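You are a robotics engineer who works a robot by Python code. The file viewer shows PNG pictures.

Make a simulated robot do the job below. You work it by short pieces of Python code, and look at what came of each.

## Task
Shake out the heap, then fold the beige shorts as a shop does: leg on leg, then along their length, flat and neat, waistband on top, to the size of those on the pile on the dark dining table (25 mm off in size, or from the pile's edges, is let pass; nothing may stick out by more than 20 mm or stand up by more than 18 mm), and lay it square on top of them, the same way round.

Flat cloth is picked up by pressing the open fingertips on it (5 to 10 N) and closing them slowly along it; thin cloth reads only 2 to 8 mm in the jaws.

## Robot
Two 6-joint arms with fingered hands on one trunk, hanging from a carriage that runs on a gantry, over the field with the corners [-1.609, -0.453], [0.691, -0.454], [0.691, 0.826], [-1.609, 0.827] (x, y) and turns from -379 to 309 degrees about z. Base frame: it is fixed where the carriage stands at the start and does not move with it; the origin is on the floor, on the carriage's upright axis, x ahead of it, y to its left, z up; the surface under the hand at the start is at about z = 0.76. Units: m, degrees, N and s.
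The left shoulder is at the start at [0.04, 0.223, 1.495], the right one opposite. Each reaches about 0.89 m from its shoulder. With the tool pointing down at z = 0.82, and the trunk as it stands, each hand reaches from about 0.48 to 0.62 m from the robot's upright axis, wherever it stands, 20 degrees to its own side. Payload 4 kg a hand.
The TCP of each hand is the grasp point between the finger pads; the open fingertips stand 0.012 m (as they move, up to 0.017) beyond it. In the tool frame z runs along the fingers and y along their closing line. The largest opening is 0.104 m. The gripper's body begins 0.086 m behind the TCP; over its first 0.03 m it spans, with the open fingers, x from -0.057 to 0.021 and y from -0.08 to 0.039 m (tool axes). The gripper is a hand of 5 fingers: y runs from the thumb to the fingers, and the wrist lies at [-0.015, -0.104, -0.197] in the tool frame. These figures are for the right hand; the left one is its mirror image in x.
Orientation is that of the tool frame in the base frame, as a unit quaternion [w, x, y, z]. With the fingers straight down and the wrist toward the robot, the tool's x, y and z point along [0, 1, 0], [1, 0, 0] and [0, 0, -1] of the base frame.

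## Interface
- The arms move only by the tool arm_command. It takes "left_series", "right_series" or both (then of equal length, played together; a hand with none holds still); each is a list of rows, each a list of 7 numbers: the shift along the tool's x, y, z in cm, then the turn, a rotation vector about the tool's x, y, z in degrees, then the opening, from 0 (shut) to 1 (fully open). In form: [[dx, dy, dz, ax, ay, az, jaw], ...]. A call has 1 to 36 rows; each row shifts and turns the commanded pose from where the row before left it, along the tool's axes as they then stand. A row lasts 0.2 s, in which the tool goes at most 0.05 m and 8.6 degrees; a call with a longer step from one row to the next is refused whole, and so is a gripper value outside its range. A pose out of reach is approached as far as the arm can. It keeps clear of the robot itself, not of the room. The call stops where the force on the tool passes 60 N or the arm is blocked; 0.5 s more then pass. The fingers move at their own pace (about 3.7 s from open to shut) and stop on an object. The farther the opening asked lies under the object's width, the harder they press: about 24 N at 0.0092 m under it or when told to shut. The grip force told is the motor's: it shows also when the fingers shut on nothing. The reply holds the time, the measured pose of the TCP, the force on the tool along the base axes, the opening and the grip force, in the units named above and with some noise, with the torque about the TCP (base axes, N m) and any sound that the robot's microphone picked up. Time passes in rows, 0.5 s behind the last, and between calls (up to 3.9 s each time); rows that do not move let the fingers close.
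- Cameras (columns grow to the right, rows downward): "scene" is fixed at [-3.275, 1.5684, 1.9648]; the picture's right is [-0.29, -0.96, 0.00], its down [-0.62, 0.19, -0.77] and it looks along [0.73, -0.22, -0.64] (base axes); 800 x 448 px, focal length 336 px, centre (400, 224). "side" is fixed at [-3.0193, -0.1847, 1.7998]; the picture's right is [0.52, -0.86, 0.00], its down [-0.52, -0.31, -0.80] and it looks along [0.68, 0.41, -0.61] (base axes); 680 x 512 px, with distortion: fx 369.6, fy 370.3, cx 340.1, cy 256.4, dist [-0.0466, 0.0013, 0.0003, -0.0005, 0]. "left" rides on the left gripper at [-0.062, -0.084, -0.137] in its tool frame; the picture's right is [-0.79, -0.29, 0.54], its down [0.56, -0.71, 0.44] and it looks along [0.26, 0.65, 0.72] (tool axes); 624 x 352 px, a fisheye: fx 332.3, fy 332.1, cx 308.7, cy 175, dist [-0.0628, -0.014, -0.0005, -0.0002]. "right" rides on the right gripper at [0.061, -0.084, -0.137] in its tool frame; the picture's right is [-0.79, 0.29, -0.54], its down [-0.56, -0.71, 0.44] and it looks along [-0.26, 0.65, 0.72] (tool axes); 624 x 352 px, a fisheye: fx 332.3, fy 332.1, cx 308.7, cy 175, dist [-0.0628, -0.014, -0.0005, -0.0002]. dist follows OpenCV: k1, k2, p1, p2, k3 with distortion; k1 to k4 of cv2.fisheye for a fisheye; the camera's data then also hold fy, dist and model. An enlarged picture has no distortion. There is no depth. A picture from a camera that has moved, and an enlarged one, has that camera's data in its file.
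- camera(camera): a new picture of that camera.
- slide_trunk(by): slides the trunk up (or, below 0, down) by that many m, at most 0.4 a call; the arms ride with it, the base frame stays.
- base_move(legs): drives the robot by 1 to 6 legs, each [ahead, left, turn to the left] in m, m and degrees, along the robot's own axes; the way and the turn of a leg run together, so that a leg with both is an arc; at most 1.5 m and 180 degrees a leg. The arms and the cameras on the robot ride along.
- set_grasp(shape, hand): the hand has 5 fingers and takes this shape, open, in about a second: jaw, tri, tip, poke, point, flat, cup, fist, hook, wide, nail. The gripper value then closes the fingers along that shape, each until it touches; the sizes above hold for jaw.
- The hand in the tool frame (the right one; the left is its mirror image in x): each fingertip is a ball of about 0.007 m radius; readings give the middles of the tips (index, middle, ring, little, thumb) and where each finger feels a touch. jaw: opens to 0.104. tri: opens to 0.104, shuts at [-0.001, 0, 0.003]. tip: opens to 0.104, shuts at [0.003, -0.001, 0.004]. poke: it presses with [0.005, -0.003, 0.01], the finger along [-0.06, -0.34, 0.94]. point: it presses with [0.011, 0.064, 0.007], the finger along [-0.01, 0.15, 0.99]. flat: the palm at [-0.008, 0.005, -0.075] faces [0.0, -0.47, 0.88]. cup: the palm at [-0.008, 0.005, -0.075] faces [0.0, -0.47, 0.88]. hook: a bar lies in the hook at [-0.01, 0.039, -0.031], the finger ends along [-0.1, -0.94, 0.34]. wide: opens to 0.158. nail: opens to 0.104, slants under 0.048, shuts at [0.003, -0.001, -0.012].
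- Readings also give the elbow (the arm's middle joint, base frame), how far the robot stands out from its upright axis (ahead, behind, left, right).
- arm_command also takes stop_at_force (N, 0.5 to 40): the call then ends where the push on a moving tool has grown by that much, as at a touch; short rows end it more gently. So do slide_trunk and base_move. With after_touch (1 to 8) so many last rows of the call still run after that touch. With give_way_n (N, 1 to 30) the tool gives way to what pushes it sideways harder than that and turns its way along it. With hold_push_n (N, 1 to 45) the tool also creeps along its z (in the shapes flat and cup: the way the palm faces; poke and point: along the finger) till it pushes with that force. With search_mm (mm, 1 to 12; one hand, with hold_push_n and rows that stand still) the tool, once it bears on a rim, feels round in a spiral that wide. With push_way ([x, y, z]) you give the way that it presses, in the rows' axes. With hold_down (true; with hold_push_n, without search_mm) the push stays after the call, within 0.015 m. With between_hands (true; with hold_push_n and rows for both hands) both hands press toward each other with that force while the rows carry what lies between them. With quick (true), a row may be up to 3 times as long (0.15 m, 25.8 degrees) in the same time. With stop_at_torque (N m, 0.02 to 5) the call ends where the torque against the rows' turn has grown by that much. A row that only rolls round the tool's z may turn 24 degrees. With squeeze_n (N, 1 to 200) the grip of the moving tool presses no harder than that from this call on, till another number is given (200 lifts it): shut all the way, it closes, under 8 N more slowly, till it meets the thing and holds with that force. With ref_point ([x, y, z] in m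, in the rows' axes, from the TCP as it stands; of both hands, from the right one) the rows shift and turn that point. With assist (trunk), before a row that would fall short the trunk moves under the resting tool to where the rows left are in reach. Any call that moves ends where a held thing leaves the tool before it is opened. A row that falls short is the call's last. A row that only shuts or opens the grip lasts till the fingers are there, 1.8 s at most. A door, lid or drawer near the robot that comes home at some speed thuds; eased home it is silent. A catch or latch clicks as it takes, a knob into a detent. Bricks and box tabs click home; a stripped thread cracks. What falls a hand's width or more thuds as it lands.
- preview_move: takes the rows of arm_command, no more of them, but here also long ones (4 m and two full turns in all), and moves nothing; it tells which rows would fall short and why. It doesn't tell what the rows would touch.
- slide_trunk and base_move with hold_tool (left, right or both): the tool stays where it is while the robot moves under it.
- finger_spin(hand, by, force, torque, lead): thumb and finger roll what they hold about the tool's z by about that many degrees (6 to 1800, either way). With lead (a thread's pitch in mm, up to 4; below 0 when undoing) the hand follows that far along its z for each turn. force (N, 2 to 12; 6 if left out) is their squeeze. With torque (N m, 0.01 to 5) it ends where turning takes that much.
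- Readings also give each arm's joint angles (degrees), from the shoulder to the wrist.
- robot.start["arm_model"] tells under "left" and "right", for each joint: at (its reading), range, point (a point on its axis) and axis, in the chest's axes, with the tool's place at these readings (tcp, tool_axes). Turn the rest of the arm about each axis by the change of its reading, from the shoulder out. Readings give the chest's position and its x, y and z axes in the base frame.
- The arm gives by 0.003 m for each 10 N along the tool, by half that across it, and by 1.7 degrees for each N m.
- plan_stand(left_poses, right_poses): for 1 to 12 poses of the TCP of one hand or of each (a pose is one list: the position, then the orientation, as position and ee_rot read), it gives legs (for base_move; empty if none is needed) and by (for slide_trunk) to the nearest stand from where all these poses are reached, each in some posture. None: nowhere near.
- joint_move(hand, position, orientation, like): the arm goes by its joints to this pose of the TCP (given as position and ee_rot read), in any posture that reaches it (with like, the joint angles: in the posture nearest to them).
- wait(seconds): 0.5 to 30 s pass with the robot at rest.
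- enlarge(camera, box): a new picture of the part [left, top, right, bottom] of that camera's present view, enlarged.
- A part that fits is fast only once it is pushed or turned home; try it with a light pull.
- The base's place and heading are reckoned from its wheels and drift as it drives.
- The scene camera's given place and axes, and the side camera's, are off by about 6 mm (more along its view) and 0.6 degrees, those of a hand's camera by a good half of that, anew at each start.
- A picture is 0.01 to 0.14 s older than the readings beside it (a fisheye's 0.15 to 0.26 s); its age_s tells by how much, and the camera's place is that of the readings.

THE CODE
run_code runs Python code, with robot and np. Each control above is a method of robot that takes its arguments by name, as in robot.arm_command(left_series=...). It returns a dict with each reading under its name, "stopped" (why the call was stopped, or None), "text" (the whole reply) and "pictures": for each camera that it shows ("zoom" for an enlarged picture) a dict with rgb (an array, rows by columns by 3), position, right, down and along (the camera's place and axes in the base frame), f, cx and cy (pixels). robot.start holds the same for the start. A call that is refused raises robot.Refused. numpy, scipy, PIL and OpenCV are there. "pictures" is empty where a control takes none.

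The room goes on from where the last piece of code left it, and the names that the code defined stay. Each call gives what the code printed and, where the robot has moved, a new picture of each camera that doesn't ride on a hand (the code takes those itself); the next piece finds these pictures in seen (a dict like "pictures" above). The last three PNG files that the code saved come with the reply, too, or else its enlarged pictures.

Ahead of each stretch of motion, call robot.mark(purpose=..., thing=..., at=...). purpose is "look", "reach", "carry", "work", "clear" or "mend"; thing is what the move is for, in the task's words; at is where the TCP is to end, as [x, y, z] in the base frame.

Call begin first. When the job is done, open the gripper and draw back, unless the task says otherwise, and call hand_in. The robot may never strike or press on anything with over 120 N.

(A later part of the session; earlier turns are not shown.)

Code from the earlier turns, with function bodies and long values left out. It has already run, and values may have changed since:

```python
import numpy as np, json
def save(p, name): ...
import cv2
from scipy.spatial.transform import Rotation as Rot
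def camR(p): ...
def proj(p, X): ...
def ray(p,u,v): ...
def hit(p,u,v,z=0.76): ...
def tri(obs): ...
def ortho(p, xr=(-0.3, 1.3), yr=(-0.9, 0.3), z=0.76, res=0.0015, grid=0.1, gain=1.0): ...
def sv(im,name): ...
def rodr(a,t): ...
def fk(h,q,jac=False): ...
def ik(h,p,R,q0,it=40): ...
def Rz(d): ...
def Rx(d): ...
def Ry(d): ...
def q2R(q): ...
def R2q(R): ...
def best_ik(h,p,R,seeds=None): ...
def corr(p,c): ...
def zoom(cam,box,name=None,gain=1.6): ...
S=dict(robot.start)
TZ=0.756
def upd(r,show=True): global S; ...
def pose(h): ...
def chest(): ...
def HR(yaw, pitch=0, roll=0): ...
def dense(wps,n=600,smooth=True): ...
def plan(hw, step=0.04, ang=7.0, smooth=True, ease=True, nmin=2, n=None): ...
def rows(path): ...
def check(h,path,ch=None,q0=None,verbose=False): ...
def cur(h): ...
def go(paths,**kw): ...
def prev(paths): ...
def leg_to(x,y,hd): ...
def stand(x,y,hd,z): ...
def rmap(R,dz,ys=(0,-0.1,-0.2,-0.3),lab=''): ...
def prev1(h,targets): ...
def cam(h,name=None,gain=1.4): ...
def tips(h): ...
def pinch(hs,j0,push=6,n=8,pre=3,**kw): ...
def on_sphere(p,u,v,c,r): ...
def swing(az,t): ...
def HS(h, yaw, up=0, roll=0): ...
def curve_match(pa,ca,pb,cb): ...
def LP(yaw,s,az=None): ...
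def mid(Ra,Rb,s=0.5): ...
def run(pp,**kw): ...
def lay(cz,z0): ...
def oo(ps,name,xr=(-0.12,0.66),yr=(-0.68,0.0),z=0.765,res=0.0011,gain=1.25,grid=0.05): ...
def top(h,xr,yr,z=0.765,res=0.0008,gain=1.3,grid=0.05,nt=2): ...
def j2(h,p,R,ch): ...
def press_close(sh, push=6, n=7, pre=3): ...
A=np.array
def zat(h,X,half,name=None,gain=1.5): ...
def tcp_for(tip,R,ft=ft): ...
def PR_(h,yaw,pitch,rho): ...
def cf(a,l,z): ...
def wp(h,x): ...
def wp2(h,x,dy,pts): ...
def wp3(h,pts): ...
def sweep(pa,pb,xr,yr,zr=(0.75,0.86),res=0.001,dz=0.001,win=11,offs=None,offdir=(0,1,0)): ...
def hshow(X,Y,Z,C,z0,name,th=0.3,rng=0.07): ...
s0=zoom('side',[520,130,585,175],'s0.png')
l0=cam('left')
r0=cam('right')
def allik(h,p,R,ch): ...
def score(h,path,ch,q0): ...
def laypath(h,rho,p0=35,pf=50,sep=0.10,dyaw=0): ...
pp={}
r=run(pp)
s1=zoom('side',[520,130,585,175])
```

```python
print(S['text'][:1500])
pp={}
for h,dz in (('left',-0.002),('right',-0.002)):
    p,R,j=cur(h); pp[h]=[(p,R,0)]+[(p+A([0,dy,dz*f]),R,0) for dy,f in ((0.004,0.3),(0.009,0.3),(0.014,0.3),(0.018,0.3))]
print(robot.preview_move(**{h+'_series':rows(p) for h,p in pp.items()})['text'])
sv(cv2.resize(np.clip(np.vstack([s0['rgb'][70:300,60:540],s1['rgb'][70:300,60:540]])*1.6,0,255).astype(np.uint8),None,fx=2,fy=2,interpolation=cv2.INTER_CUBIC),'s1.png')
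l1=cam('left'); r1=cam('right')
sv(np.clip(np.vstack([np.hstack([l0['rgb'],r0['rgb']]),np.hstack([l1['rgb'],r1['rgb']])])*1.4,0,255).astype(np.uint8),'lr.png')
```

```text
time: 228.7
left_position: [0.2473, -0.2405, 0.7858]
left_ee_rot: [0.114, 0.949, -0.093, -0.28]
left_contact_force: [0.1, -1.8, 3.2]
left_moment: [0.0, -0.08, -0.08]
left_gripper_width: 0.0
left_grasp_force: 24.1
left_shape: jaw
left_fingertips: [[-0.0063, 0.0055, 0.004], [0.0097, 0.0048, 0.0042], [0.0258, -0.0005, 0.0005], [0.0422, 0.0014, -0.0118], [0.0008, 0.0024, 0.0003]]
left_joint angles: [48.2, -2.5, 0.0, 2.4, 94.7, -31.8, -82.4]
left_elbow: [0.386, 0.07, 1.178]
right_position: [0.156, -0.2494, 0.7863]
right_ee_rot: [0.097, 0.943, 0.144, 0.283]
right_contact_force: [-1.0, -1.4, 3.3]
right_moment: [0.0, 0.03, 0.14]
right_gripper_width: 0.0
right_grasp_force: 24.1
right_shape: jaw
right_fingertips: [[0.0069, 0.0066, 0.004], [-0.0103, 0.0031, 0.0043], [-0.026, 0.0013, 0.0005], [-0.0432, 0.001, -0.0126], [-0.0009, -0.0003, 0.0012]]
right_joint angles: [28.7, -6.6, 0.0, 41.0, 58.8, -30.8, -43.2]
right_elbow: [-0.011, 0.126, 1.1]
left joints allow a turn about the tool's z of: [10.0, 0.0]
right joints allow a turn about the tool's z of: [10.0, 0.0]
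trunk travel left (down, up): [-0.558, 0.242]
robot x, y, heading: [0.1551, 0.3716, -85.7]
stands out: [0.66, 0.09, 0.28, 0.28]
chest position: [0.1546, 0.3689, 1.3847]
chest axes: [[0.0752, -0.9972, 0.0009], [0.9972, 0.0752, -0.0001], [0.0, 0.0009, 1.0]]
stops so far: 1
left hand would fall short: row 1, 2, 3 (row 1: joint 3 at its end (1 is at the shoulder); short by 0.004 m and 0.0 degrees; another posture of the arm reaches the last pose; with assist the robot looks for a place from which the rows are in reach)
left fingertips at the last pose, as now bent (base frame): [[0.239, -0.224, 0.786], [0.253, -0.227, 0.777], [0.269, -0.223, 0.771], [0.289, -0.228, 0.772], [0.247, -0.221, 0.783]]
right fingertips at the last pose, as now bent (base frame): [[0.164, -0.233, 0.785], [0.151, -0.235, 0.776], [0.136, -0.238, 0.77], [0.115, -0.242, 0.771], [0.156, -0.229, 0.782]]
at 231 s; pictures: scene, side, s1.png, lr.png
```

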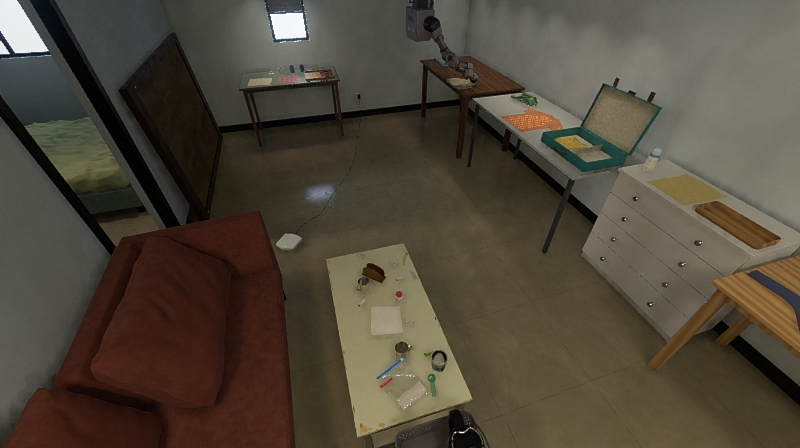

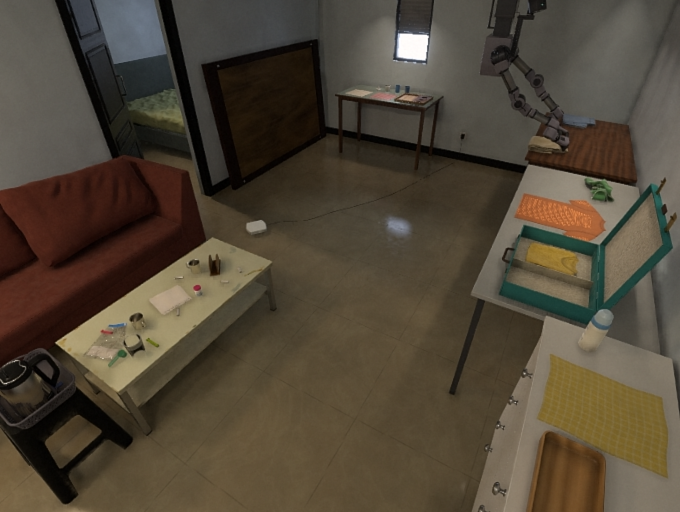

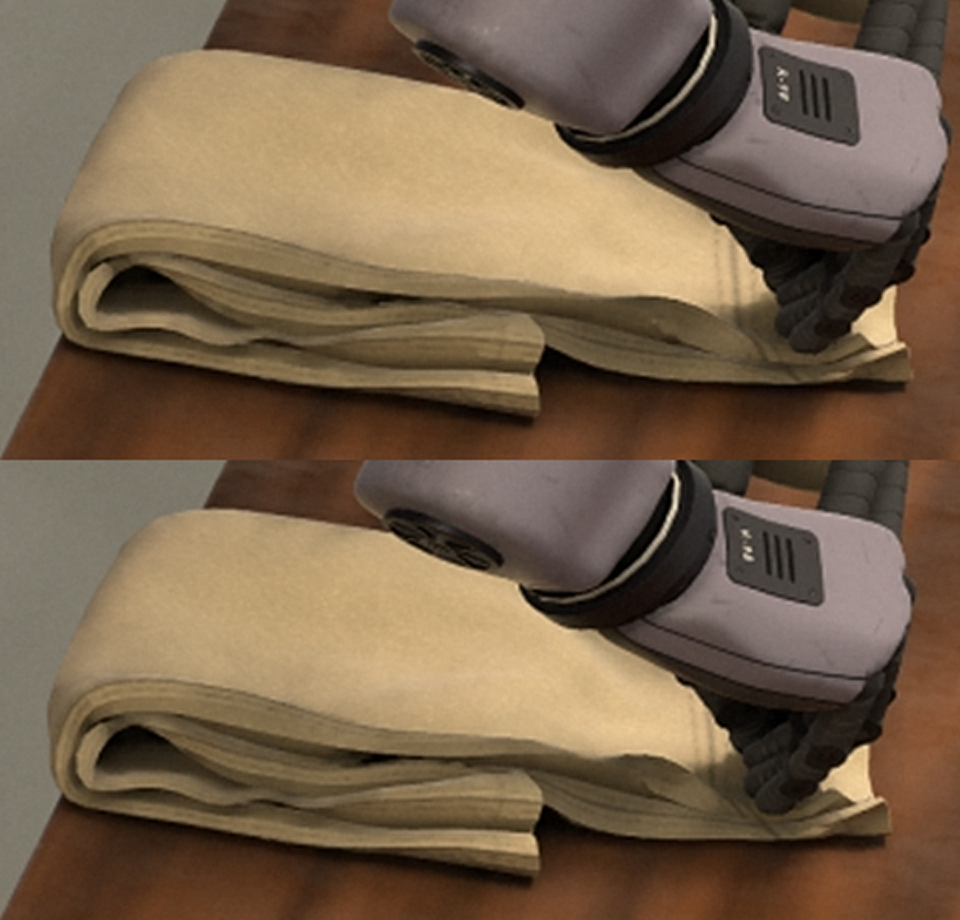

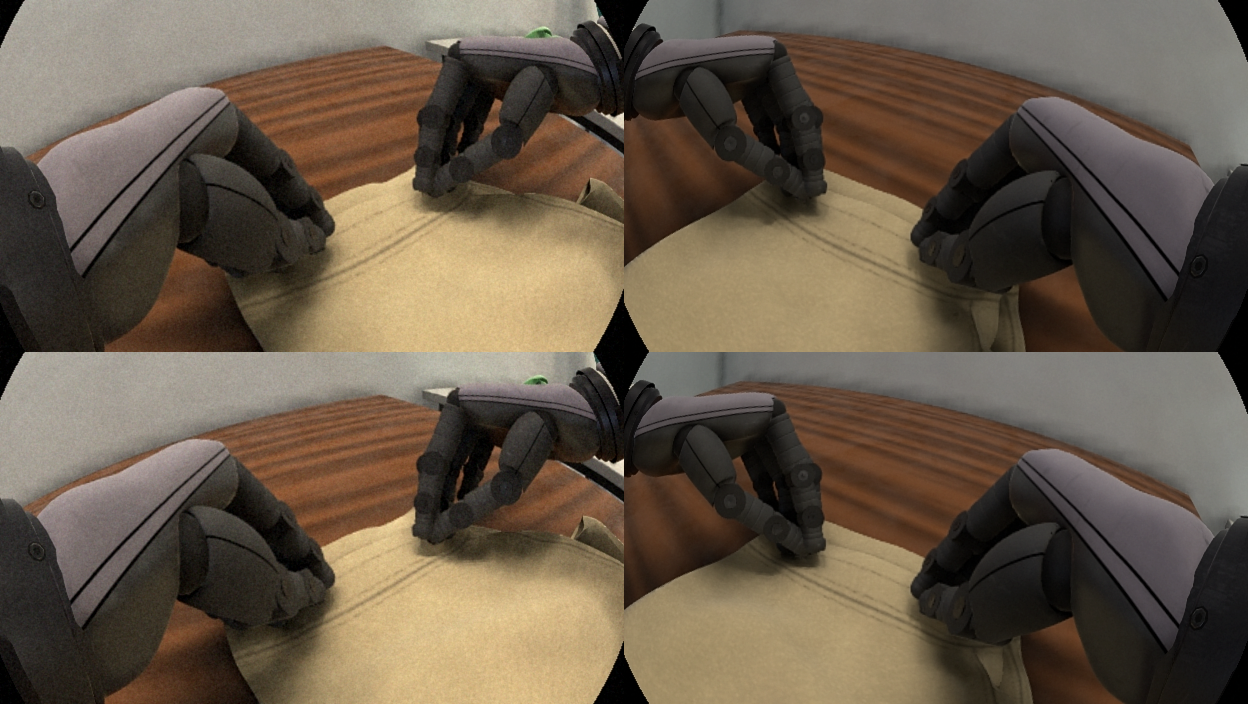

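```python
RLp=PR_('left',-88,40,20); RRp=PR_('right',-80,40,45)
GL=A([0.237,-0.038,0.785]); GR=A([0.050,-0.045,0.789])
for cz in (1.33,1.355,1.385):
    ch=stand(0.155,0.37,-85.7,cz)
    print(cz,allik('left',GL,RLp,ch),allik('right',GR,RRp,ch))
up=0.055
pL,RL,_=cur('left'); pR,RR,_=cur('right')
pp=plan({'left':[(pL,RL,0),(pL+A([0,0.03,0.03]),mid(RL,RLp,0.1),0.15),(GL+A([0,-0.06,up]),mid(RL,RLp,0.75),0.8),(GL+A([0,0,up-0.02]),RLp,1)],
         'right':[(pR,RR,0),(pR+A([0,0.03,0.03]),mid(RR,RRp,0.1),0.15),(GR+A([0.01,-0.06,up]),mid(RR,RRp,0.75),0.8),(GR+A([0,0,up-0.02]),RRp,1)]},step=0.025,ang=5)
print(len(pp['left']))
print(robot.preview_move(**{h+'_series':rows(p) for h,p in pp.items()})['text'])
print(check('right',pp['right'],verbose=True))
print(check('left',pp['left'],q0=[35,-5,0,32,70,-30,-55],verbose=True))
```

```text
1.33 [[-23, -15, 101, 78, -21, -81], [-21, -18, 78, -55, 25, 45]] [[-14, 14, 86, 120, -43, -80], [-12, 5, 64, -53, 52, 76]]
1.355 [[-21, -11, 95, 92, -20, -92], [-18, -17, 72, -47, 27, 38]] [[-11, 13, 78, 123, -46, -86], [-9, 4, 57, -51, 55, 71]]
1.385 [[-17, -7, 85, 113, -20, -111], [-15, -16, 65, -40, 30, 31]] [[-7, 12, 67, 127, -51, -94], [-4, 4, 45, -48, 60, 65]]
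14
left hand would fall short: row 1, 2, 3, 4, 5, 6, 7, 8, 9, 10, 11, 12, 13 (row 1: joint 3 at its end (1 is at the shoulder); short by 0.009 m and 1.0 degrees; the last pose is in reach with the trunk moved by 0.05 m; with assist the robot looks for a place from which the rows are in reach)
left fingertips at the last pose, as now bent (base frame): [[0.23, -0.041, 0.822], [0.245, -0.043, 0.817], [0.262, -0.037, 0.812], [0.282, -0.036, 0.817], [0.238, -0.037, 0.82]]
right fingertips at the last pose, as now bent (base frame): [[0.057, -0.045, 0.827], [0.047, -0.052, 0.816], [0.034, -0.058, 0.808], [0.014, -0.064, 0.806], [0.05, -0.043, 0.821]]
[ 0.156 -0.249  0.786] [ 29.  -7.   0.  41.  59. -31. -43.] 0.0
[ 0.156 -0.244  0.793] [ 26.  -7.   0.  47.  55. -32. -39.] 0.0
[ 0.156 -0.233  0.805] [ 21.  -8.   0.  56.  51. -34. -35.] 0.0001
[ 0.155 -0.214  0.819] [ 15.  -8.   0.  66.  50. -37. -33.] 0.0001
[ 0.145 -0.195  0.827] [ 10.  -7.   0.  72.  55. -38. -36.] 0.0
[ 0.129 -0.178  0.832] [  6.  -4.   0.  77.  60. -39. -39.] 0.0
[ 0.111 -0.163  0.837] [  3.  -1.   0.  81.  67. -39. -42.] 0.0
[ 0.093 -0.148  0.84 ] [  0.   2.   0.  84.  74. -39. -46.] 0.0
[ 0.076 -0.132  0.842] [ -3.   5.   0.  86.  83. -39. -51.] 0.0
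[ 0.063 -0.112  0.844] [ -6.   9.   0.  87.  93. -39. -58.] 0.0
[ 0.056 -0.09   0.842] [ -8.  11.   0.  86. 103. -40. -66.] 0.0
[ 0.052 -0.068  0.834] [-10.  12.   0.  84. 113. -42. -75.] 0.0
[ 0.05  -0.053  0.827] [-11.  13.   0.  81. 120. -44. -82.] 0.0
[ 0.05  -0.045  0.824] [-12.  13.   0.  80. 122. -45. -85.] 0.0
{'margin': np.float64(14.7), 'err': np.float64(0.0001), 'dq': np.float64(10.5), 'q': array([-11.7,  13.3,   0. ,  80. , 122.4, -45.4, -85. ]), 'elmin': array([-0.147,  0.125,  1.041]), 'elmax': array([-0.006,  0.344,  1.1  ])}
[ 0.247 -0.24   0.786] [ 30.  -6.   0.  39.  63. -33. -47.] 0.0001
[ 0.247 -0.235  0.792] [ 26.  -6.   0.  46.  58. -34. -42.] 0.0001
[ 0.247 -0.224  0.805] [ 21.  -7.   0.  56.  51. -36. -36.] 0.0001
[ 0.247 -0.205  0.818] [ 14.  -9.   0.  67.  46. -37. -32.] 0.0001
[ 0.246 -0.186  0.825] [  9. -10.   0.  75.  43. -35. -33.] 0.0
[ 0.244 -0.17   0.83 ] [  4. -12.   0.  80.  42. -34. -34.] 0.0
[ 0.242 -0.155  0.834] [  1. -13.   0.  84.  42. -32. -36.] 0.0
[ 0.24  -0.141  0.837] [ -3. -14.   0.  87.  43. -30. -40.] 0.0
[ 0.238 -0.124  0.839] [ -7. -15.   0.  91.  46. -28. -44.] 0.0
[ 0.237 -0.105  0.84 ] [-11. -16.   0.  94.  50. -26. -50.] 0.0
[ 0.237 -0.083  0.838] [-15. -16.   0.  96.  58. -24. -60.] 0.0001
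[ 0.237 -0.061  0.83 ] [-18. -15.   0.  97.  70. -21. -72.] 0.0002
[ 0.237 -0.046  0.823] [-21. -13.   0.  97.  82. -20. -83.] 0.0002
[ 0.237 -0.038  0.82 ] [-21. -12.   0.  96.  89. -20. -90.] 0.0001
{'margin': np.float64(7.2), 'err': np.float64(0.0002), 'dq': np.float64(12.2), 'q': array([-21.5, -11.9,   0. ,  96.3,  89. , -19.8, -89.5]), 'elmin': array([0.282, 0.146, 1.049]), 'elmax': array([0.361, 0.435, 1.104])}
at 233 s; pictures: scene, side
```

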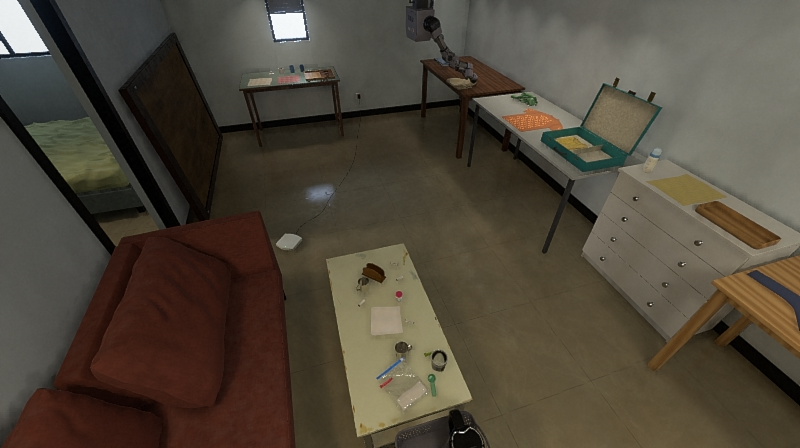

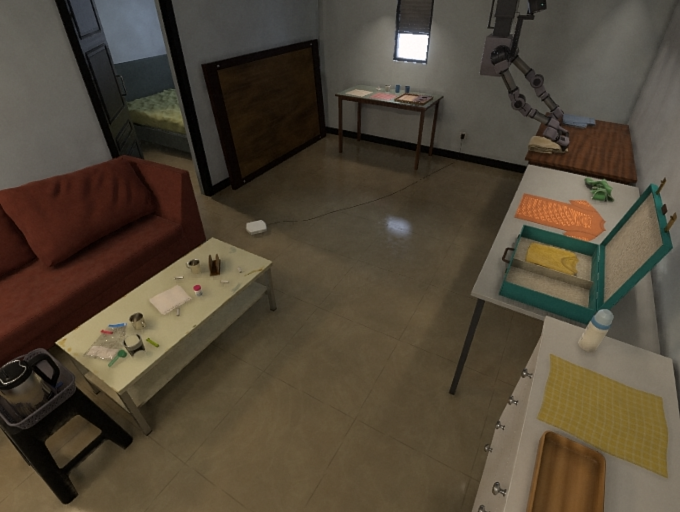

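```python
RLp=PR_('left',-90,40,30)
c,Rc=chest(); ch=(c+A([0,0,0.05]),Rc)
tgt=GL+A([0,0,0.06]); print(allik('left',tgt,RLp,ch))
q1,e,mg=ik('left',Rc.T@(tgt-ch[0]),Rc.T@RLp,A([-10,-3,0,80,110,-30,-100.]),it=80); q0=A(S['left_joint angles'])
print(q1.round(1),e)
for s in np.linspace(0,1,11):
    p,R=fk('left',q0+(q1-q0)*s)[:2]; P=Rc@p+ch[0]; T=P+A(S['left_fingertips'])@(Rc@R).T
    print(round(s,1),P.round(3),T[:,2].min().round(3))
for by,hd,cz in ((0.25,-60,1.375),(0.24,-60,1.375),(0.26,-61,1.375)):
    ch2=stand(0.69,by,hd,cz)
    print(score('left',laypath('left',30,40,40,0.087,-2),ch2,[30,-10,0,70,30,-50,-30]))
    print(score('right',laypath('right',45,42,45,0.10,8),ch2,[10,0,0,100,0,-60,40]))
```

```text
[[-15, -3, 84, 108, -30, -95], [-13, -10, 62, -50, 38, 50]]
[-15.3  -3.4   0.   84.5 107.5 -29.6 -95.4] 2.482165788636674e-05
0.0 [ 0.247 -0.241  0.836] 0.822
0.1 [ 0.244 -0.232  0.819] 0.806
0.2 [ 0.242 -0.219  0.805] 0.792
0.3 [ 0.239 -0.204  0.795] 0.782
0.4 [ 0.238 -0.185  0.789] 0.777
0.5 [ 0.236 -0.164  0.788] 0.775
0.6 [ 0.235 -0.141  0.79 ] 0.778
0.7 [ 0.235 -0.117  0.797] 0.785
0.8 [ 0.235 -0.091  0.809] 0.797
0.9 [ 0.236 -0.065  0.825] 0.814
1.0 [ 0.237 -0.038  0.845] 0.834
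(-99, [])
(np.float64(5.724865347178704), [[22, -3, 86, 37, -23, -6], [13, -4, 85, 56, -17, -27], [5, -2, 81, 106, -16, -78], [0, -2, 63, 150, -32, -126]])
(-99, [])
(np.float64(4.776812362628959), [[20, -4, 88, 36, -24, -6], [12, -5, 87, 54, -17, -27], [3, -3, 83, 105, -16, -77], [-1, -3, 64, 150, -32, -126]])
(-99, [])
(np.float64(5.996004071563882), [[24, -3, 83, 40, -23, -9], [15, -4, 82, 59, -18, -30], [7, -2, 78, 107, -17, -79], [2, -2, 61, 148, -32, -124]])
at 233 s; pictures: none, as the robot has not moved
```

```python
for by,hd,cz in ((0.22,-60,1.375),(0.24,-60,1.375),(0.24,-62,1.375),(0.24,-62,1.41)):
    ch2=stand(0.69,by,hd,cz); print(by,hd,cz,'R',[ (r,dw,round(float(score('right',laypath('right',r,42,45,0.10,dw),ch2,[10,0,0,100,0,-60,40])[0]),1)) for r in (45,50) for dw in (8,12)])
    print('   L',[(r,dw,round(float(score('left',laypath('left',r,40,40,0.087,dw),ch2,[30,-10,0,70,30,-50,-30])[0]),1)) for r in (15,20,25,30) for dw in (0,5)])
c,Rc=chest(); ch=(c+A([0,0,0.04]),Rc)
pL,RL,_=cur('left'); tgt=pL+A([0,0.035,0.04+0.008]); Rt=mid(RL,RLp,0.1)
q1,e,mg=ik('left',Rc.T@(tgt-ch[0]),Rc.T@Rt,A([20,-5,0,55,55,-35,-40.]),it=80); q0=A(S['left_joint angles']); print(q1.round(1),e)
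for s in np.linspace(0,1,6):
    p,R=fk('left',q0+(q1-q0)*s)[:2]; P=Rc@p+ch[0]; T=P+A(S['left_fingertips'])@(Rc@R).T
    print(round(s,1),P.round(3),T[:,2].min().round(3))
```

```text
0.22 -60 1.375 R [(45, 8, 2.8), (45, 12, 5.7), (50, 8, 6.8), (50, 12, 8.5)]
   L [(15, 0, 12.6), (15, 5, 9.7), (20, 0, 14.6), (20, 5, 12.6), (25, 0, 15.9), (25, 5, 14.7), (30, 0, -99.0), (30, 5, 16.5)]
0.24 -60 1.375 R [(45, 8, 4.8), (45, 12, 7.6), (50, 8, 8.6), (50, 12, 9.6)]
   L [(15, 0, 12.6), (15, 5, 10.5), (20, 0, 12.8), (20, 5, 12.6), (25, 0, -99.0), (25, 5, 13.4), (30, 0, -99.0), (30, 5, -99.0)]
0.24 -62 1.375 R [(45, 8, 3.1), (45, 12, 5.7), (50, 8, 6.8), (50, 12, 8.3)]
   L [(15, 0, 14.1), (15, 5, 11.8), (20, 0, 16.2), (20, 5, 14.1), (25, 0, 9.0), (25, 5, 16.2), (30, 0, -99.0), (30, 5, 10.1)]
0.24 -62 1.41 R [(45, 8, 5.7), (45, 12, 7.8), (50, 8, 8.0), (50, 12, 9.0)]
   L [(15, 0, 15.2), (15, 5, 13.0), (20, 0, 6.5), (20, 5, 15.2), (25, 0, -99.0), (25, 5, -99.0), (30, 0, -99.0), (30, 5, -99.0)]
[ 17.6  -6.9   0.   58.6  54.6 -35.4 -39.7] 1.434138992343497e-05
0.0 [ 0.247 -0.241  0.826] 0.812
0.2 [ 0.241 -0.238  0.818] 0.804
0.4 [ 0.237 -0.234  0.814] 0.8
0.6 [ 0.237 -0.226  0.815] 0.802
0.8 [ 0.24  -0.217  0.822] 0.808
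1.0 [ 0.247 -0.206  0.834] 0.82
at 233 s; pictures: none, as the robot has not moved
```

```python
robot.mark(purpose='reach',thing='the fold of the beige shorts at the table edge',at=[0.237,-0.038,0.785])
r=upd(robot.slide_trunk(by=0.04))
pL,RL,_=cur('left'); RLp=PR_('left',-85,40,30)
tgt=pL+A([0,0.04,0.012]); Rt=mid(RL,RLp,0.15)
qx=Rot.from_matrix(Rt).as_quat(); 
r=upd(robot.joint_move(hand='left',position=[float(x) for x in tgt],orientation=[float(qx[3]),*map(float,qx[:3])],like=[17,-7,0,60,55,-35,-40]))
s2=zoom('side',[520,130,585,175],'s2.png'); c2=zoom('scene',[438,62,498,98],'c2.png')
```

```text
t 234.5 stopped None base [0.1551, 0.3716, -85.7] chest [0.1547, 0.3697, 1.4244]
  left [0.2471, -0.2371, 0.824] F [0.1, -0.9, -0.4] w 0.0 g 3.5 q [48.2, -2.4, 0.0, 2.1, 95.0, -32.0, -82.6] el [0.386, 0.07, 1.218]
  right [0.1558, -0.2466, 0.8237] F [-0.7, -0.2, 0.3] w 0.0 g 2.7 q [28.7, -6.6, 0.0, 40.8, 59.2, -30.8, -43.4] el [-0.011, 0.1261, 1.139]
t 236.8 stopped None base [0.1551, 0.3716, -85.7] chest [0.1547, 0.3696, 1.4247]
  left [0.2468, -0.1972, 0.8364] F [0.0, -0.8, -0.3] w 0.0 g 3.0 q [14.9, -7.4, 0.0, 62.4, 53.6, -34.5, -38.8] el [0.345, 0.226, 1.103]
  right [0.1559, -0.2467, 0.8237] F [-0.9, 0.0, 0.7] w 0.0 g 3.2 q [28.8, -6.6, 0.0, 40.5, 59.5, -30.7, -43.7] el [-0.011, 0.125, 1.14]
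at 237 s; pictures: scene, side, s2.png, c2.png
```

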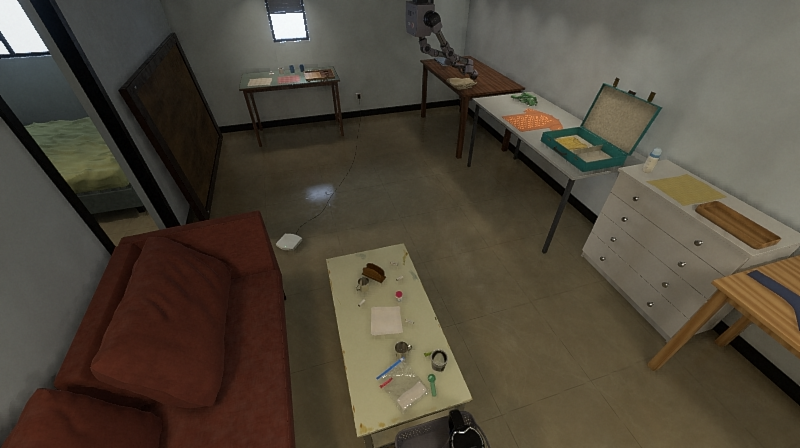

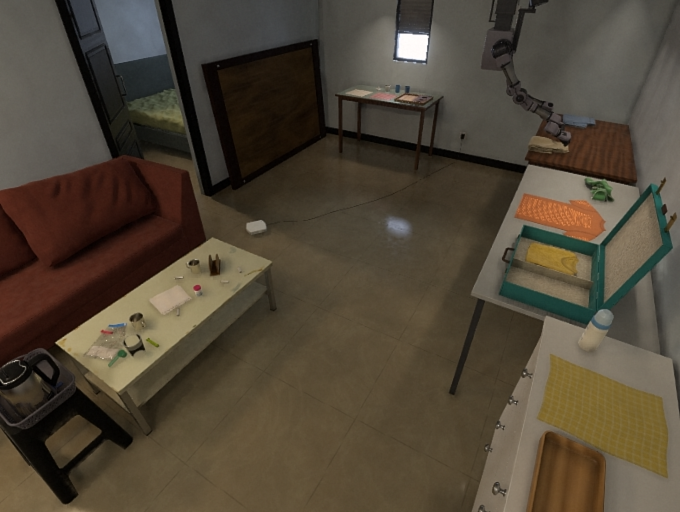

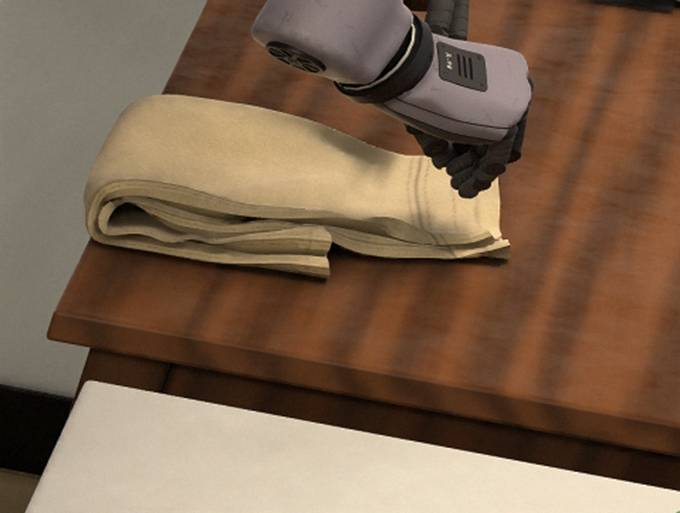

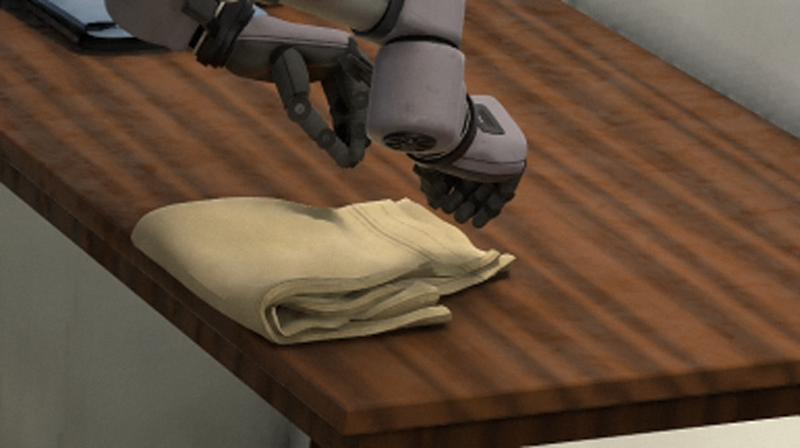

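```python
RLp=PR_('left',-86,40,30); RRp=PR_('right',-78,40,45)
pL,RL,_=cur('left'); pR,RR,_=cur('right')
pp=plan({'left':[(pL,RL,0),(A([0.25,-0.15,0.858]),mid(RL,RLp,0.4),0.3),(A([0.245,-0.07,0.868]),mid(RL,RLp,0.9),0.7),(GL+A([0,0.012,0.06]),RLp,1)],
         'right':[(pR,RR,0),(A([0.125,-0.19,0.853]),mid(RR,RRp,0.3),0.3),(A([0.065,-0.09,0.872]),mid(RR,RRp,0.85),0.7),(GR+A([0,0.012,0.06]),RRp,1)]},step=0.018,ang=4)
print(len(pp['left']))
print(robot.preview_move(**{h+'_series':rows(p) for h,p in pp.items()})['text'])
print(check('right',pp['right']))
print(check('left',pp['left'],verbose=True))
```

```text
18
every row is in reach
left fingertips at the last pose, as now bent (base frame): [[0.231, -0.031, 0.848], [0.245, -0.034, 0.841], [0.261, -0.035, 0.836], [0.283, -0.034, 0.839], [0.238, -0.025, 0.841]]
right fingertips at the last pose, as now bent (base frame): [[0.058, -0.035, 0.854], [0.048, -0.042, 0.844], [0.035, -0.051, 0.838], [0.015, -0.059, 0.835], [0.051, -0.031, 0.845]]
{'margin': np.float64(16.4), 'err': np.float64(0.0002), 'dq': np.float64(7.2), 'q': array([-10.6,  13.4,   0. ,  75.5, 123.7, -49.3, -88. ]), 'elmin': array([-0.146,  0.125,  1.082]), 'elmax': array([-0.011,  0.339,  1.14 ])}
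[ 0.247 -0.197  0.836] [ 15.  -7.   0.  62.  54. -35. -39.] 0.0
[ 0.247 -0.193  0.839] [ 14.  -7.   0.  64.  53. -34. -39.] 0.0001
[ 0.248 -0.186  0.843] [ 11.  -8.   0.  68.  53. -34. -39.] 0.0
[ 0.249 -0.175  0.849] [  8.  -8.   0.  73.  54. -33. -40.] 0.0
[ 0.25  -0.163  0.854] [  5.  -8.   0.  77.  55. -32. -41.] 0.0
[ 0.25  -0.152  0.858] [  2.  -9.   0.  80.  57. -31. -44.] 0.0
[ 0.25  -0.141  0.86 ] [ -1.  -9.   0.  83.  59. -30. -46.] 0.0
[ 0.25  -0.13   0.862] [ -3.  -9.   0.  85.  61. -29. -49.] 0.0
[ 0.249 -0.119  0.864] [ -6.  -9.   0.  87.  64. -29. -52.] 0.0
[ 0.248 -0.108  0.865] [ -8.  -9.   0.  89.  67. -28. -56.] 0.0
[ 0.247 -0.097  0.867] [-10.  -9.   0.  90.  71. -27. -60.] 0.0
[ 0.246 -0.085  0.868] [-12.  -8.   0.  92.  76. -26. -65.] 0.0
[ 0.245 -0.073  0.868] [-14.  -8.   0.  93.  82. -25. -71.] 0.0
[ 0.244 -0.061  0.867] [-16.  -7.   0.  93.  87. -25. -76.] 0.0
[ 0.242 -0.049  0.861] [-17.  -7.   0.  93.  93. -25. -82.] 0.0
[ 0.24  -0.038  0.854] [-18.  -6.   0.  91. 100. -25. -89.] 0.0001
[ 0.238 -0.03   0.848] [-19.  -5.   0.  90. 106. -26. -94.] 0.0
[ 0.237 -0.026  0.845] [-19.  -5.   0.  89. 108. -26. -97.] 0.0
{'margin': np.float64(14.2), 'err': np.float64(0.0001), 'dq': np.float64(7.2), 'q': array([-19.2,  -5. ,   0. ,  89.1, 108.5, -26.1, -96.7]), 'elmin': array([0.326, 0.226, 1.083]), 'elmax': array([0.345, 0.428, 1.103])}
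at 237 s; pictures: scene, side
```

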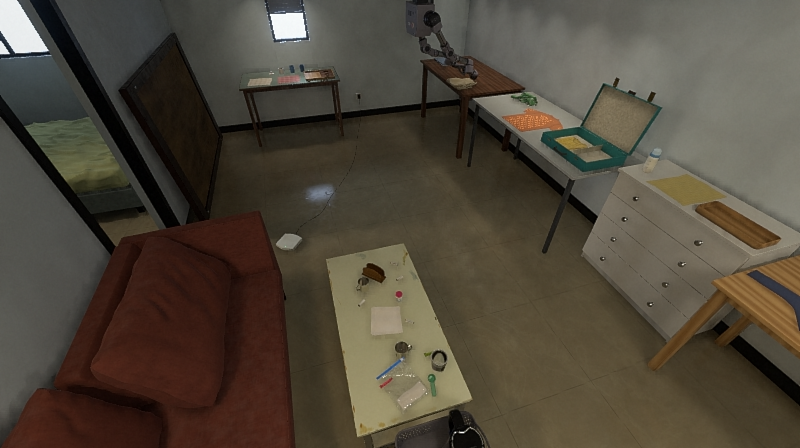

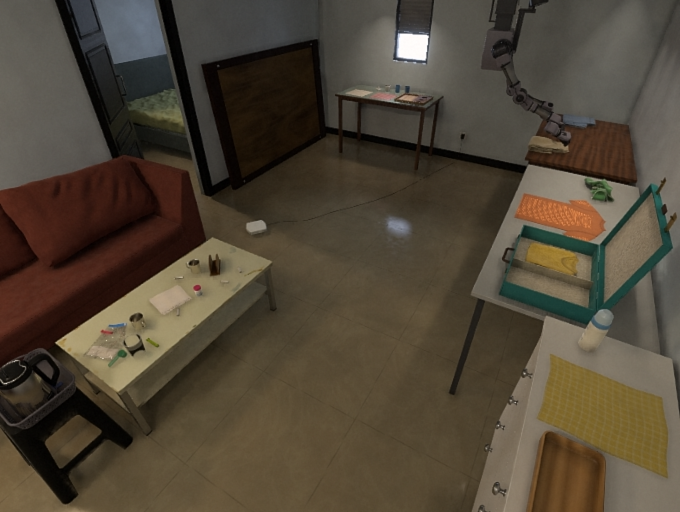

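```python
r=run(pp)
for h in ('left','right'): print(tips(h).round(3))
s3=zoom('side',[510,125,575,172],'s3.png'); c3=zoom('scene',[432,62,492,98],'c3.png')
l3=cam('left'); r3=cam('right')
sv(np.clip(np.hstack([l3['rgb'],r3['rgb']])*1.4,0,255).astype(np.uint8),'lr.png')
```

```text
t 240.7 stopped None base [0.1551, 0.3716, -85.7] chest [0.1547, 0.3696, 1.4247]
  left [0.2384, -0.0261, 0.8448] F [0.0, -0.5, 0.1] w 0.0651 g 0.0 q [-19.1, -4.8, 0.0, 89.0, 109.0, -26.2, -97.3] el [0.345, 0.428, 1.091]
  right [0.0502, -0.0326, 0.8496] F [-1.4, -0.3, 0.8] w 0.0614 g 0.0 q [-10.8, 13.4, 0.0, 75.9, 123.5, -49.0, -87.8] el [-0.146, 0.34, 1.09]
[[ 0.23  -0.058  0.872]
 [ 0.247 -0.063  0.864]
 [ 0.267 -0.065  0.86 ]
 [ 0.292 -0.064  0.86 ]
 [ 0.235  0.004  0.817]]
[[ 0.065 -0.058  0.877]
 [ 0.054 -0.069  0.867]
 [ 0.04  -0.079  0.858]
 [ 0.016 -0.09   0.854]
 [ 0.046 -0.004  0.822]]
at 241 s; pictures: scene, side, s3.png, c3.png, lr.png
```

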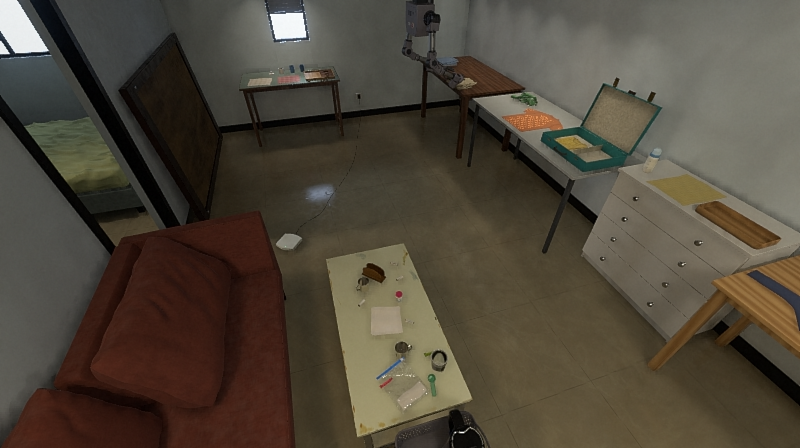

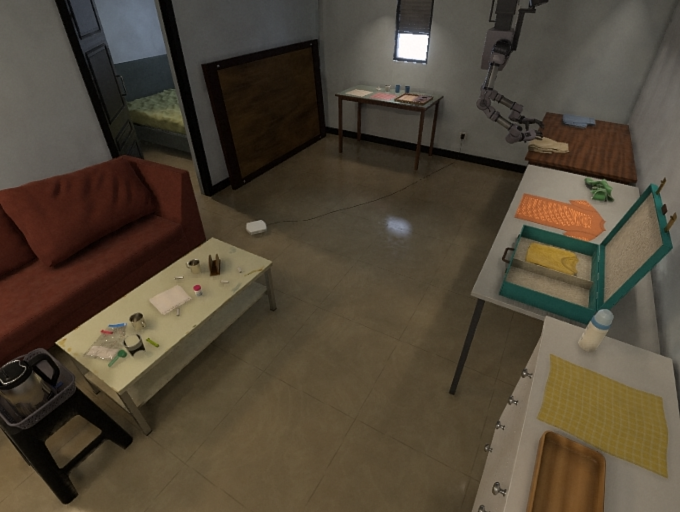

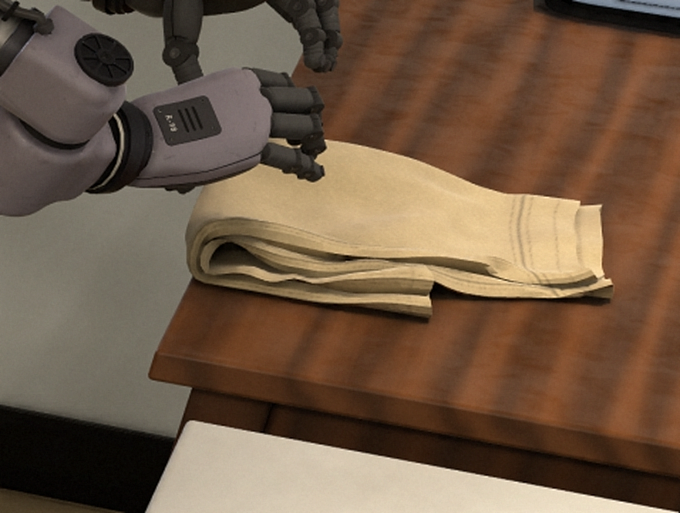

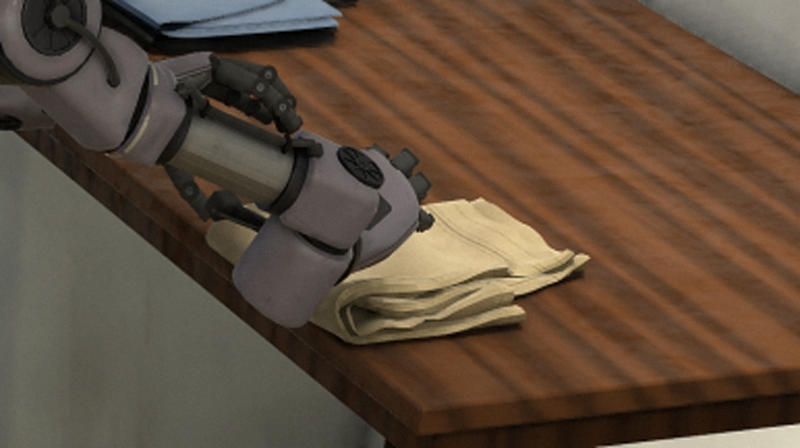

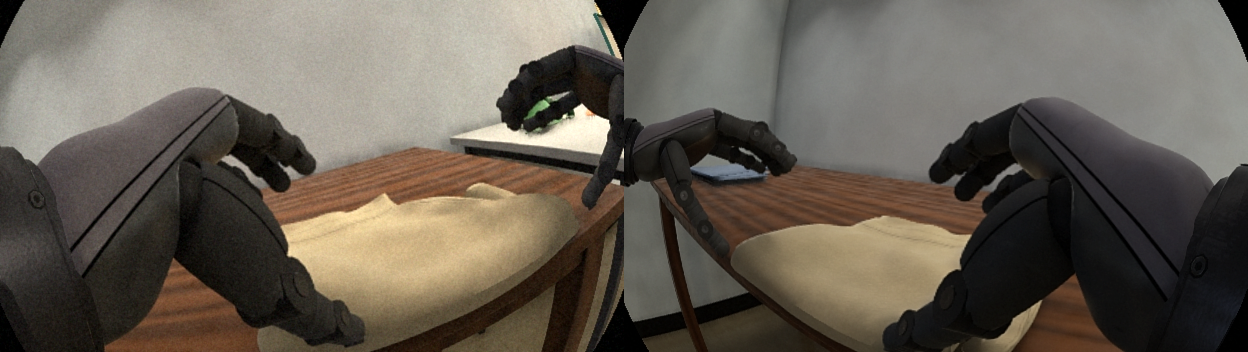

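```python
def overlay(p,lines,gain=1.6,sc=2):
    im=cv2.resize(np.clip(p['rgb']*gain,0,255).astype(np.uint8),None,fx=sc,fy=sc,interpolation=cv2.INTER_CUBIC)
    for P,col in lines:
        uv=proj(p,A(P))
        for u in uv.reshape(-1,2):
            if np.isfinite(u).all() and abs(u).max()<3000: cv2.circle(im,(int(round((u[0]+.5)*sc-.5)),int(round((u[1]+.5)*sc-.5))),1,col,-1)
    return im
xs=np.arange(-0.14,0.6,0.01)
L=[([[x,-0.033,TZ] for x in xs],(0,255,255)),([[x,-0.033,TZ-0.03] for x in xs],(0,255,0)),([[x,-0.025+(x-0.012)*0.036,0.78] for x in np.arange(0.012,0.29,0.01)],(255,0,0))]
sv(overlay(l3,L),'a.png'); sv(overlay(r3,L),'b.png')
th=np.radians(np.arange(0,360,15))
L2=L+[([[0.012,-0.047+0.025*np.cos(t),0.781+0.025*np.sin(t)] for t in th],(0,0,255))]
sv(overlay(s3,L2,sc=2)[300:850,200:1000],'c.png')
```

```text
at 241 s; pictures: a.png, b.png, c.png
```

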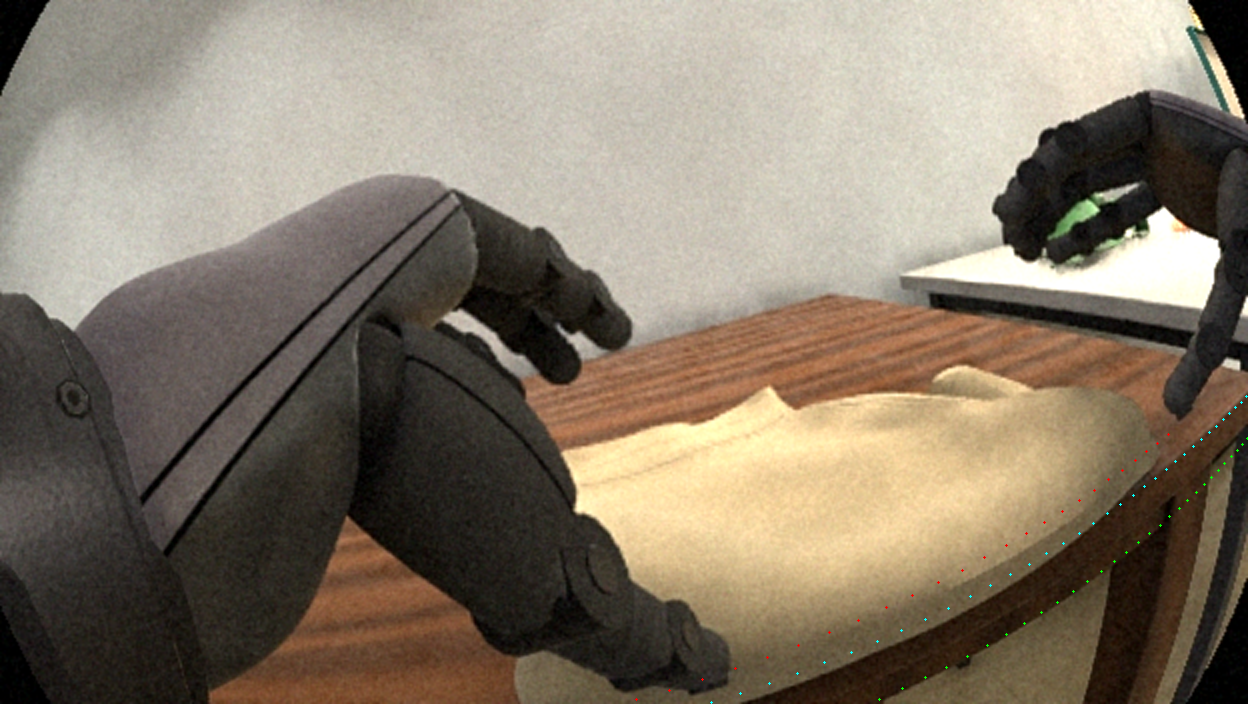

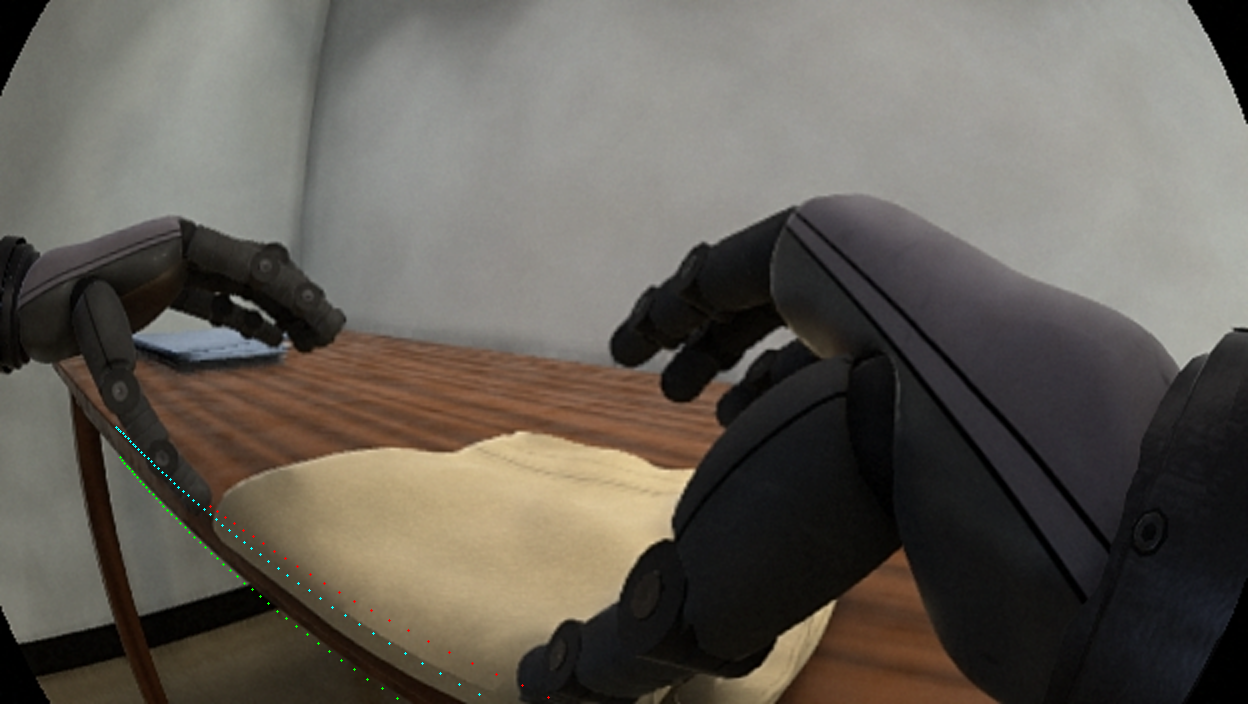

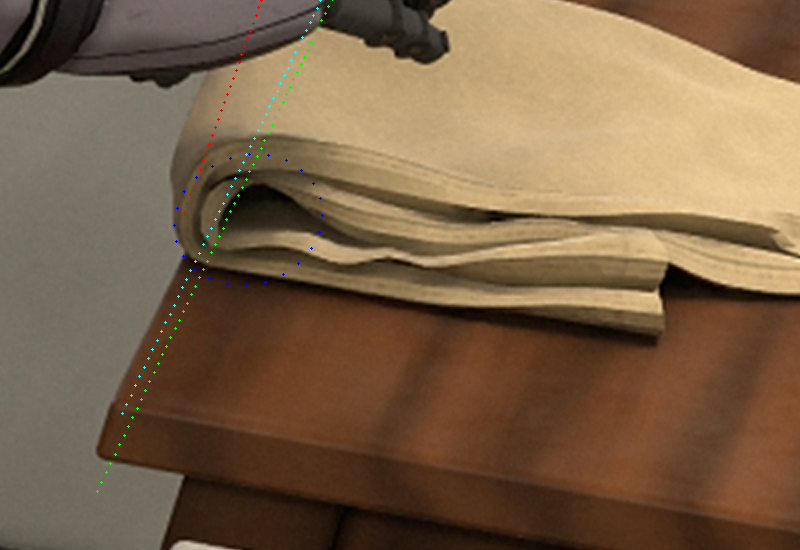

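```python
def nose(p,u,v,r):
    o=A(p['position']); d=ray(p,(u+.5)/2-.5,(v+.5)/2-.5); d=d[-1] if isinstance(d,tuple) else d
    n=A([-d[2],d[1]]); n=n/np.linalg.norm(n); n=n*np.sign(n[0])   # normal in y,z pointing +y
    zc=TZ+r; yc=o[1]+(-r-n[1]*(zc-o[2]))/n[0]
    t=((A([yc,zc])+r*n)-o[1:])@d[1:]/(d[1:]@d[1:])
    return round(o[0]+t*d[0],3),round(yc+r,3)
for p,pts in ((l3,[(780,697),(900,637),(1020,570),(1100,516),(1150,473)]),(r3,[(225,548),(280,597),(350,648),(420,695)])):
    print(p['position'])
    for u,v in pts: print([nose(p,u,v,r) for r in (0.015,0.02,0.025)])
```

```text
[0.2424 0.1357 0.9029]
[(np.float64(0.21), np.float64(-0.015)), (np.float64(0.21), np.float64(-0.012)), (np.float64(0.211), np.float64(-0.009))]
[(np.float64(0.164), np.float64(-0.02)), (np.float64(0.165), np.float64(-0.017)), (np.float64(0.166), np.float64(-0.014))]
[(np.float64(0.109), np.float64(-0.023)), (np.float64(0.11), np.float64(-0.02)), (np.float64(0.111), np.float64(-0.017))]
[(np.float64(0.059), np.float64(-0.025)), (np.float64(0.06), np.float64(-0.022)), (np.float64(0.062), np.float64(-0.019))]
[(np.float64(0.014), np.float64(-0.029)), (np.float64(0.016), np.float64(-0.026)), (np.float64(0.017), np.float64(-0.023))]
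[-0.0347  0.1078  0.9038]
[(np.float64(0.267), np.float64(-0.011)), (np.float64(0.263), np.float64(-0.009)), (np.float64(0.26), np.float64(-0.006))]
[(np.float64(0.204), np.float64(-0.009)), (np.float64(0.201), np.float64(-0.007)), (np.float64(0.198), np.float64(-0.004))]
[(np.float64(0.15), np.float64(-0.01)), (np.float64(0.148), np.float64(-0.007)), (np.float64(0.146), np.float64(-0.004))]
[(np.float64(0.109), np.float64(-0.009)), (np.float64(0.108), np.float64(-0.006)), (np.float64(0.106), np.float64(-0.004))]
at 241 s; pictures: none, as the robot has not moved
```

```python
r=upd(robot.slide_trunk(by=-0.048,stop_at_force=8))
GL=A([0.237,-0.037,0.785]); GR=A([0.050,-0.043,0.789])
if not r['stopped']:
    pp=plan({'left':[cur('left'),(GL,RLp,1)],'right':[cur('right'),(GR,RRp,1)]},step=0.006,n=4,ease=False)
    r=run(pp,stop_at_force=8)
for h in ('left','right'): print(tips(h).round(3))
s3=zoom('side',[510,125,575,172],'s3.png'); 
l3=cam('left'); r3=cam('right')
sv(np.clip(np.hstack([l3['rgb'],r3['rgb']])*1.5,0,255).astype(np.uint8),'lr.png')
```

```text
t 246.7 stopped None base [0.1551, 0.3716, -85.7] chest [0.1547, 0.3696, 1.3777]
  left [0.2381, -0.0261, 0.7972] F [0.0, -0.5, 0.0] w 0.0968 g 0.0 q [-19.0, -4.7, 0.0, 88.8, 109.2, -26.2, -97.5] el [0.345, 0.427, 1.044]
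  right [0.0501, -0.033, 0.8018] F [-1.5, -0.1, 0.9] w 0.099 g 0.1 q [-10.6, 13.3, 0.0, 75.6, 123.4, -49.1, -87.8] el [-0.146, 0.339, 1.043]
t 248.1 stopped None base [0.1551, 0.3716, -85.7] chest [0.1546, 0.3698, 1.3777]
  left [0.2368, -0.0366, 0.7845] F [-0.1, -0.6, 0.1] w 0.0968 g 0.0 q [-15.9, -4.0, 0.0, 83.2, 114.6, -27.1, -102.2] el [0.351, 0.409, 1.039]
  right [0.0503, -0.0427, 0.7886] F [-1.6, 0.0, 1.1] w 0.099 g 0.1 q [-6.9, 12.8, 0.0, 68.5, 125.2, -51.9, -91.2] el [-0.141, 0.318, 1.041]
[[ 0.229 -0.08   0.825]
 [ 0.247 -0.087  0.816]
 [ 0.267 -0.089  0.81 ]
 [ 0.296 -0.081  0.811]
 [ 0.233  0.009  0.745]]
[[ 0.068 -0.08   0.83 ]
 [ 0.056 -0.095  0.819]
 [ 0.041 -0.105  0.81 ]
 [ 0.013 -0.108  0.801]
 [ 0.043  0.001  0.749]]
at 248 s; pictures: scene, side, s3.png, lr.png
```

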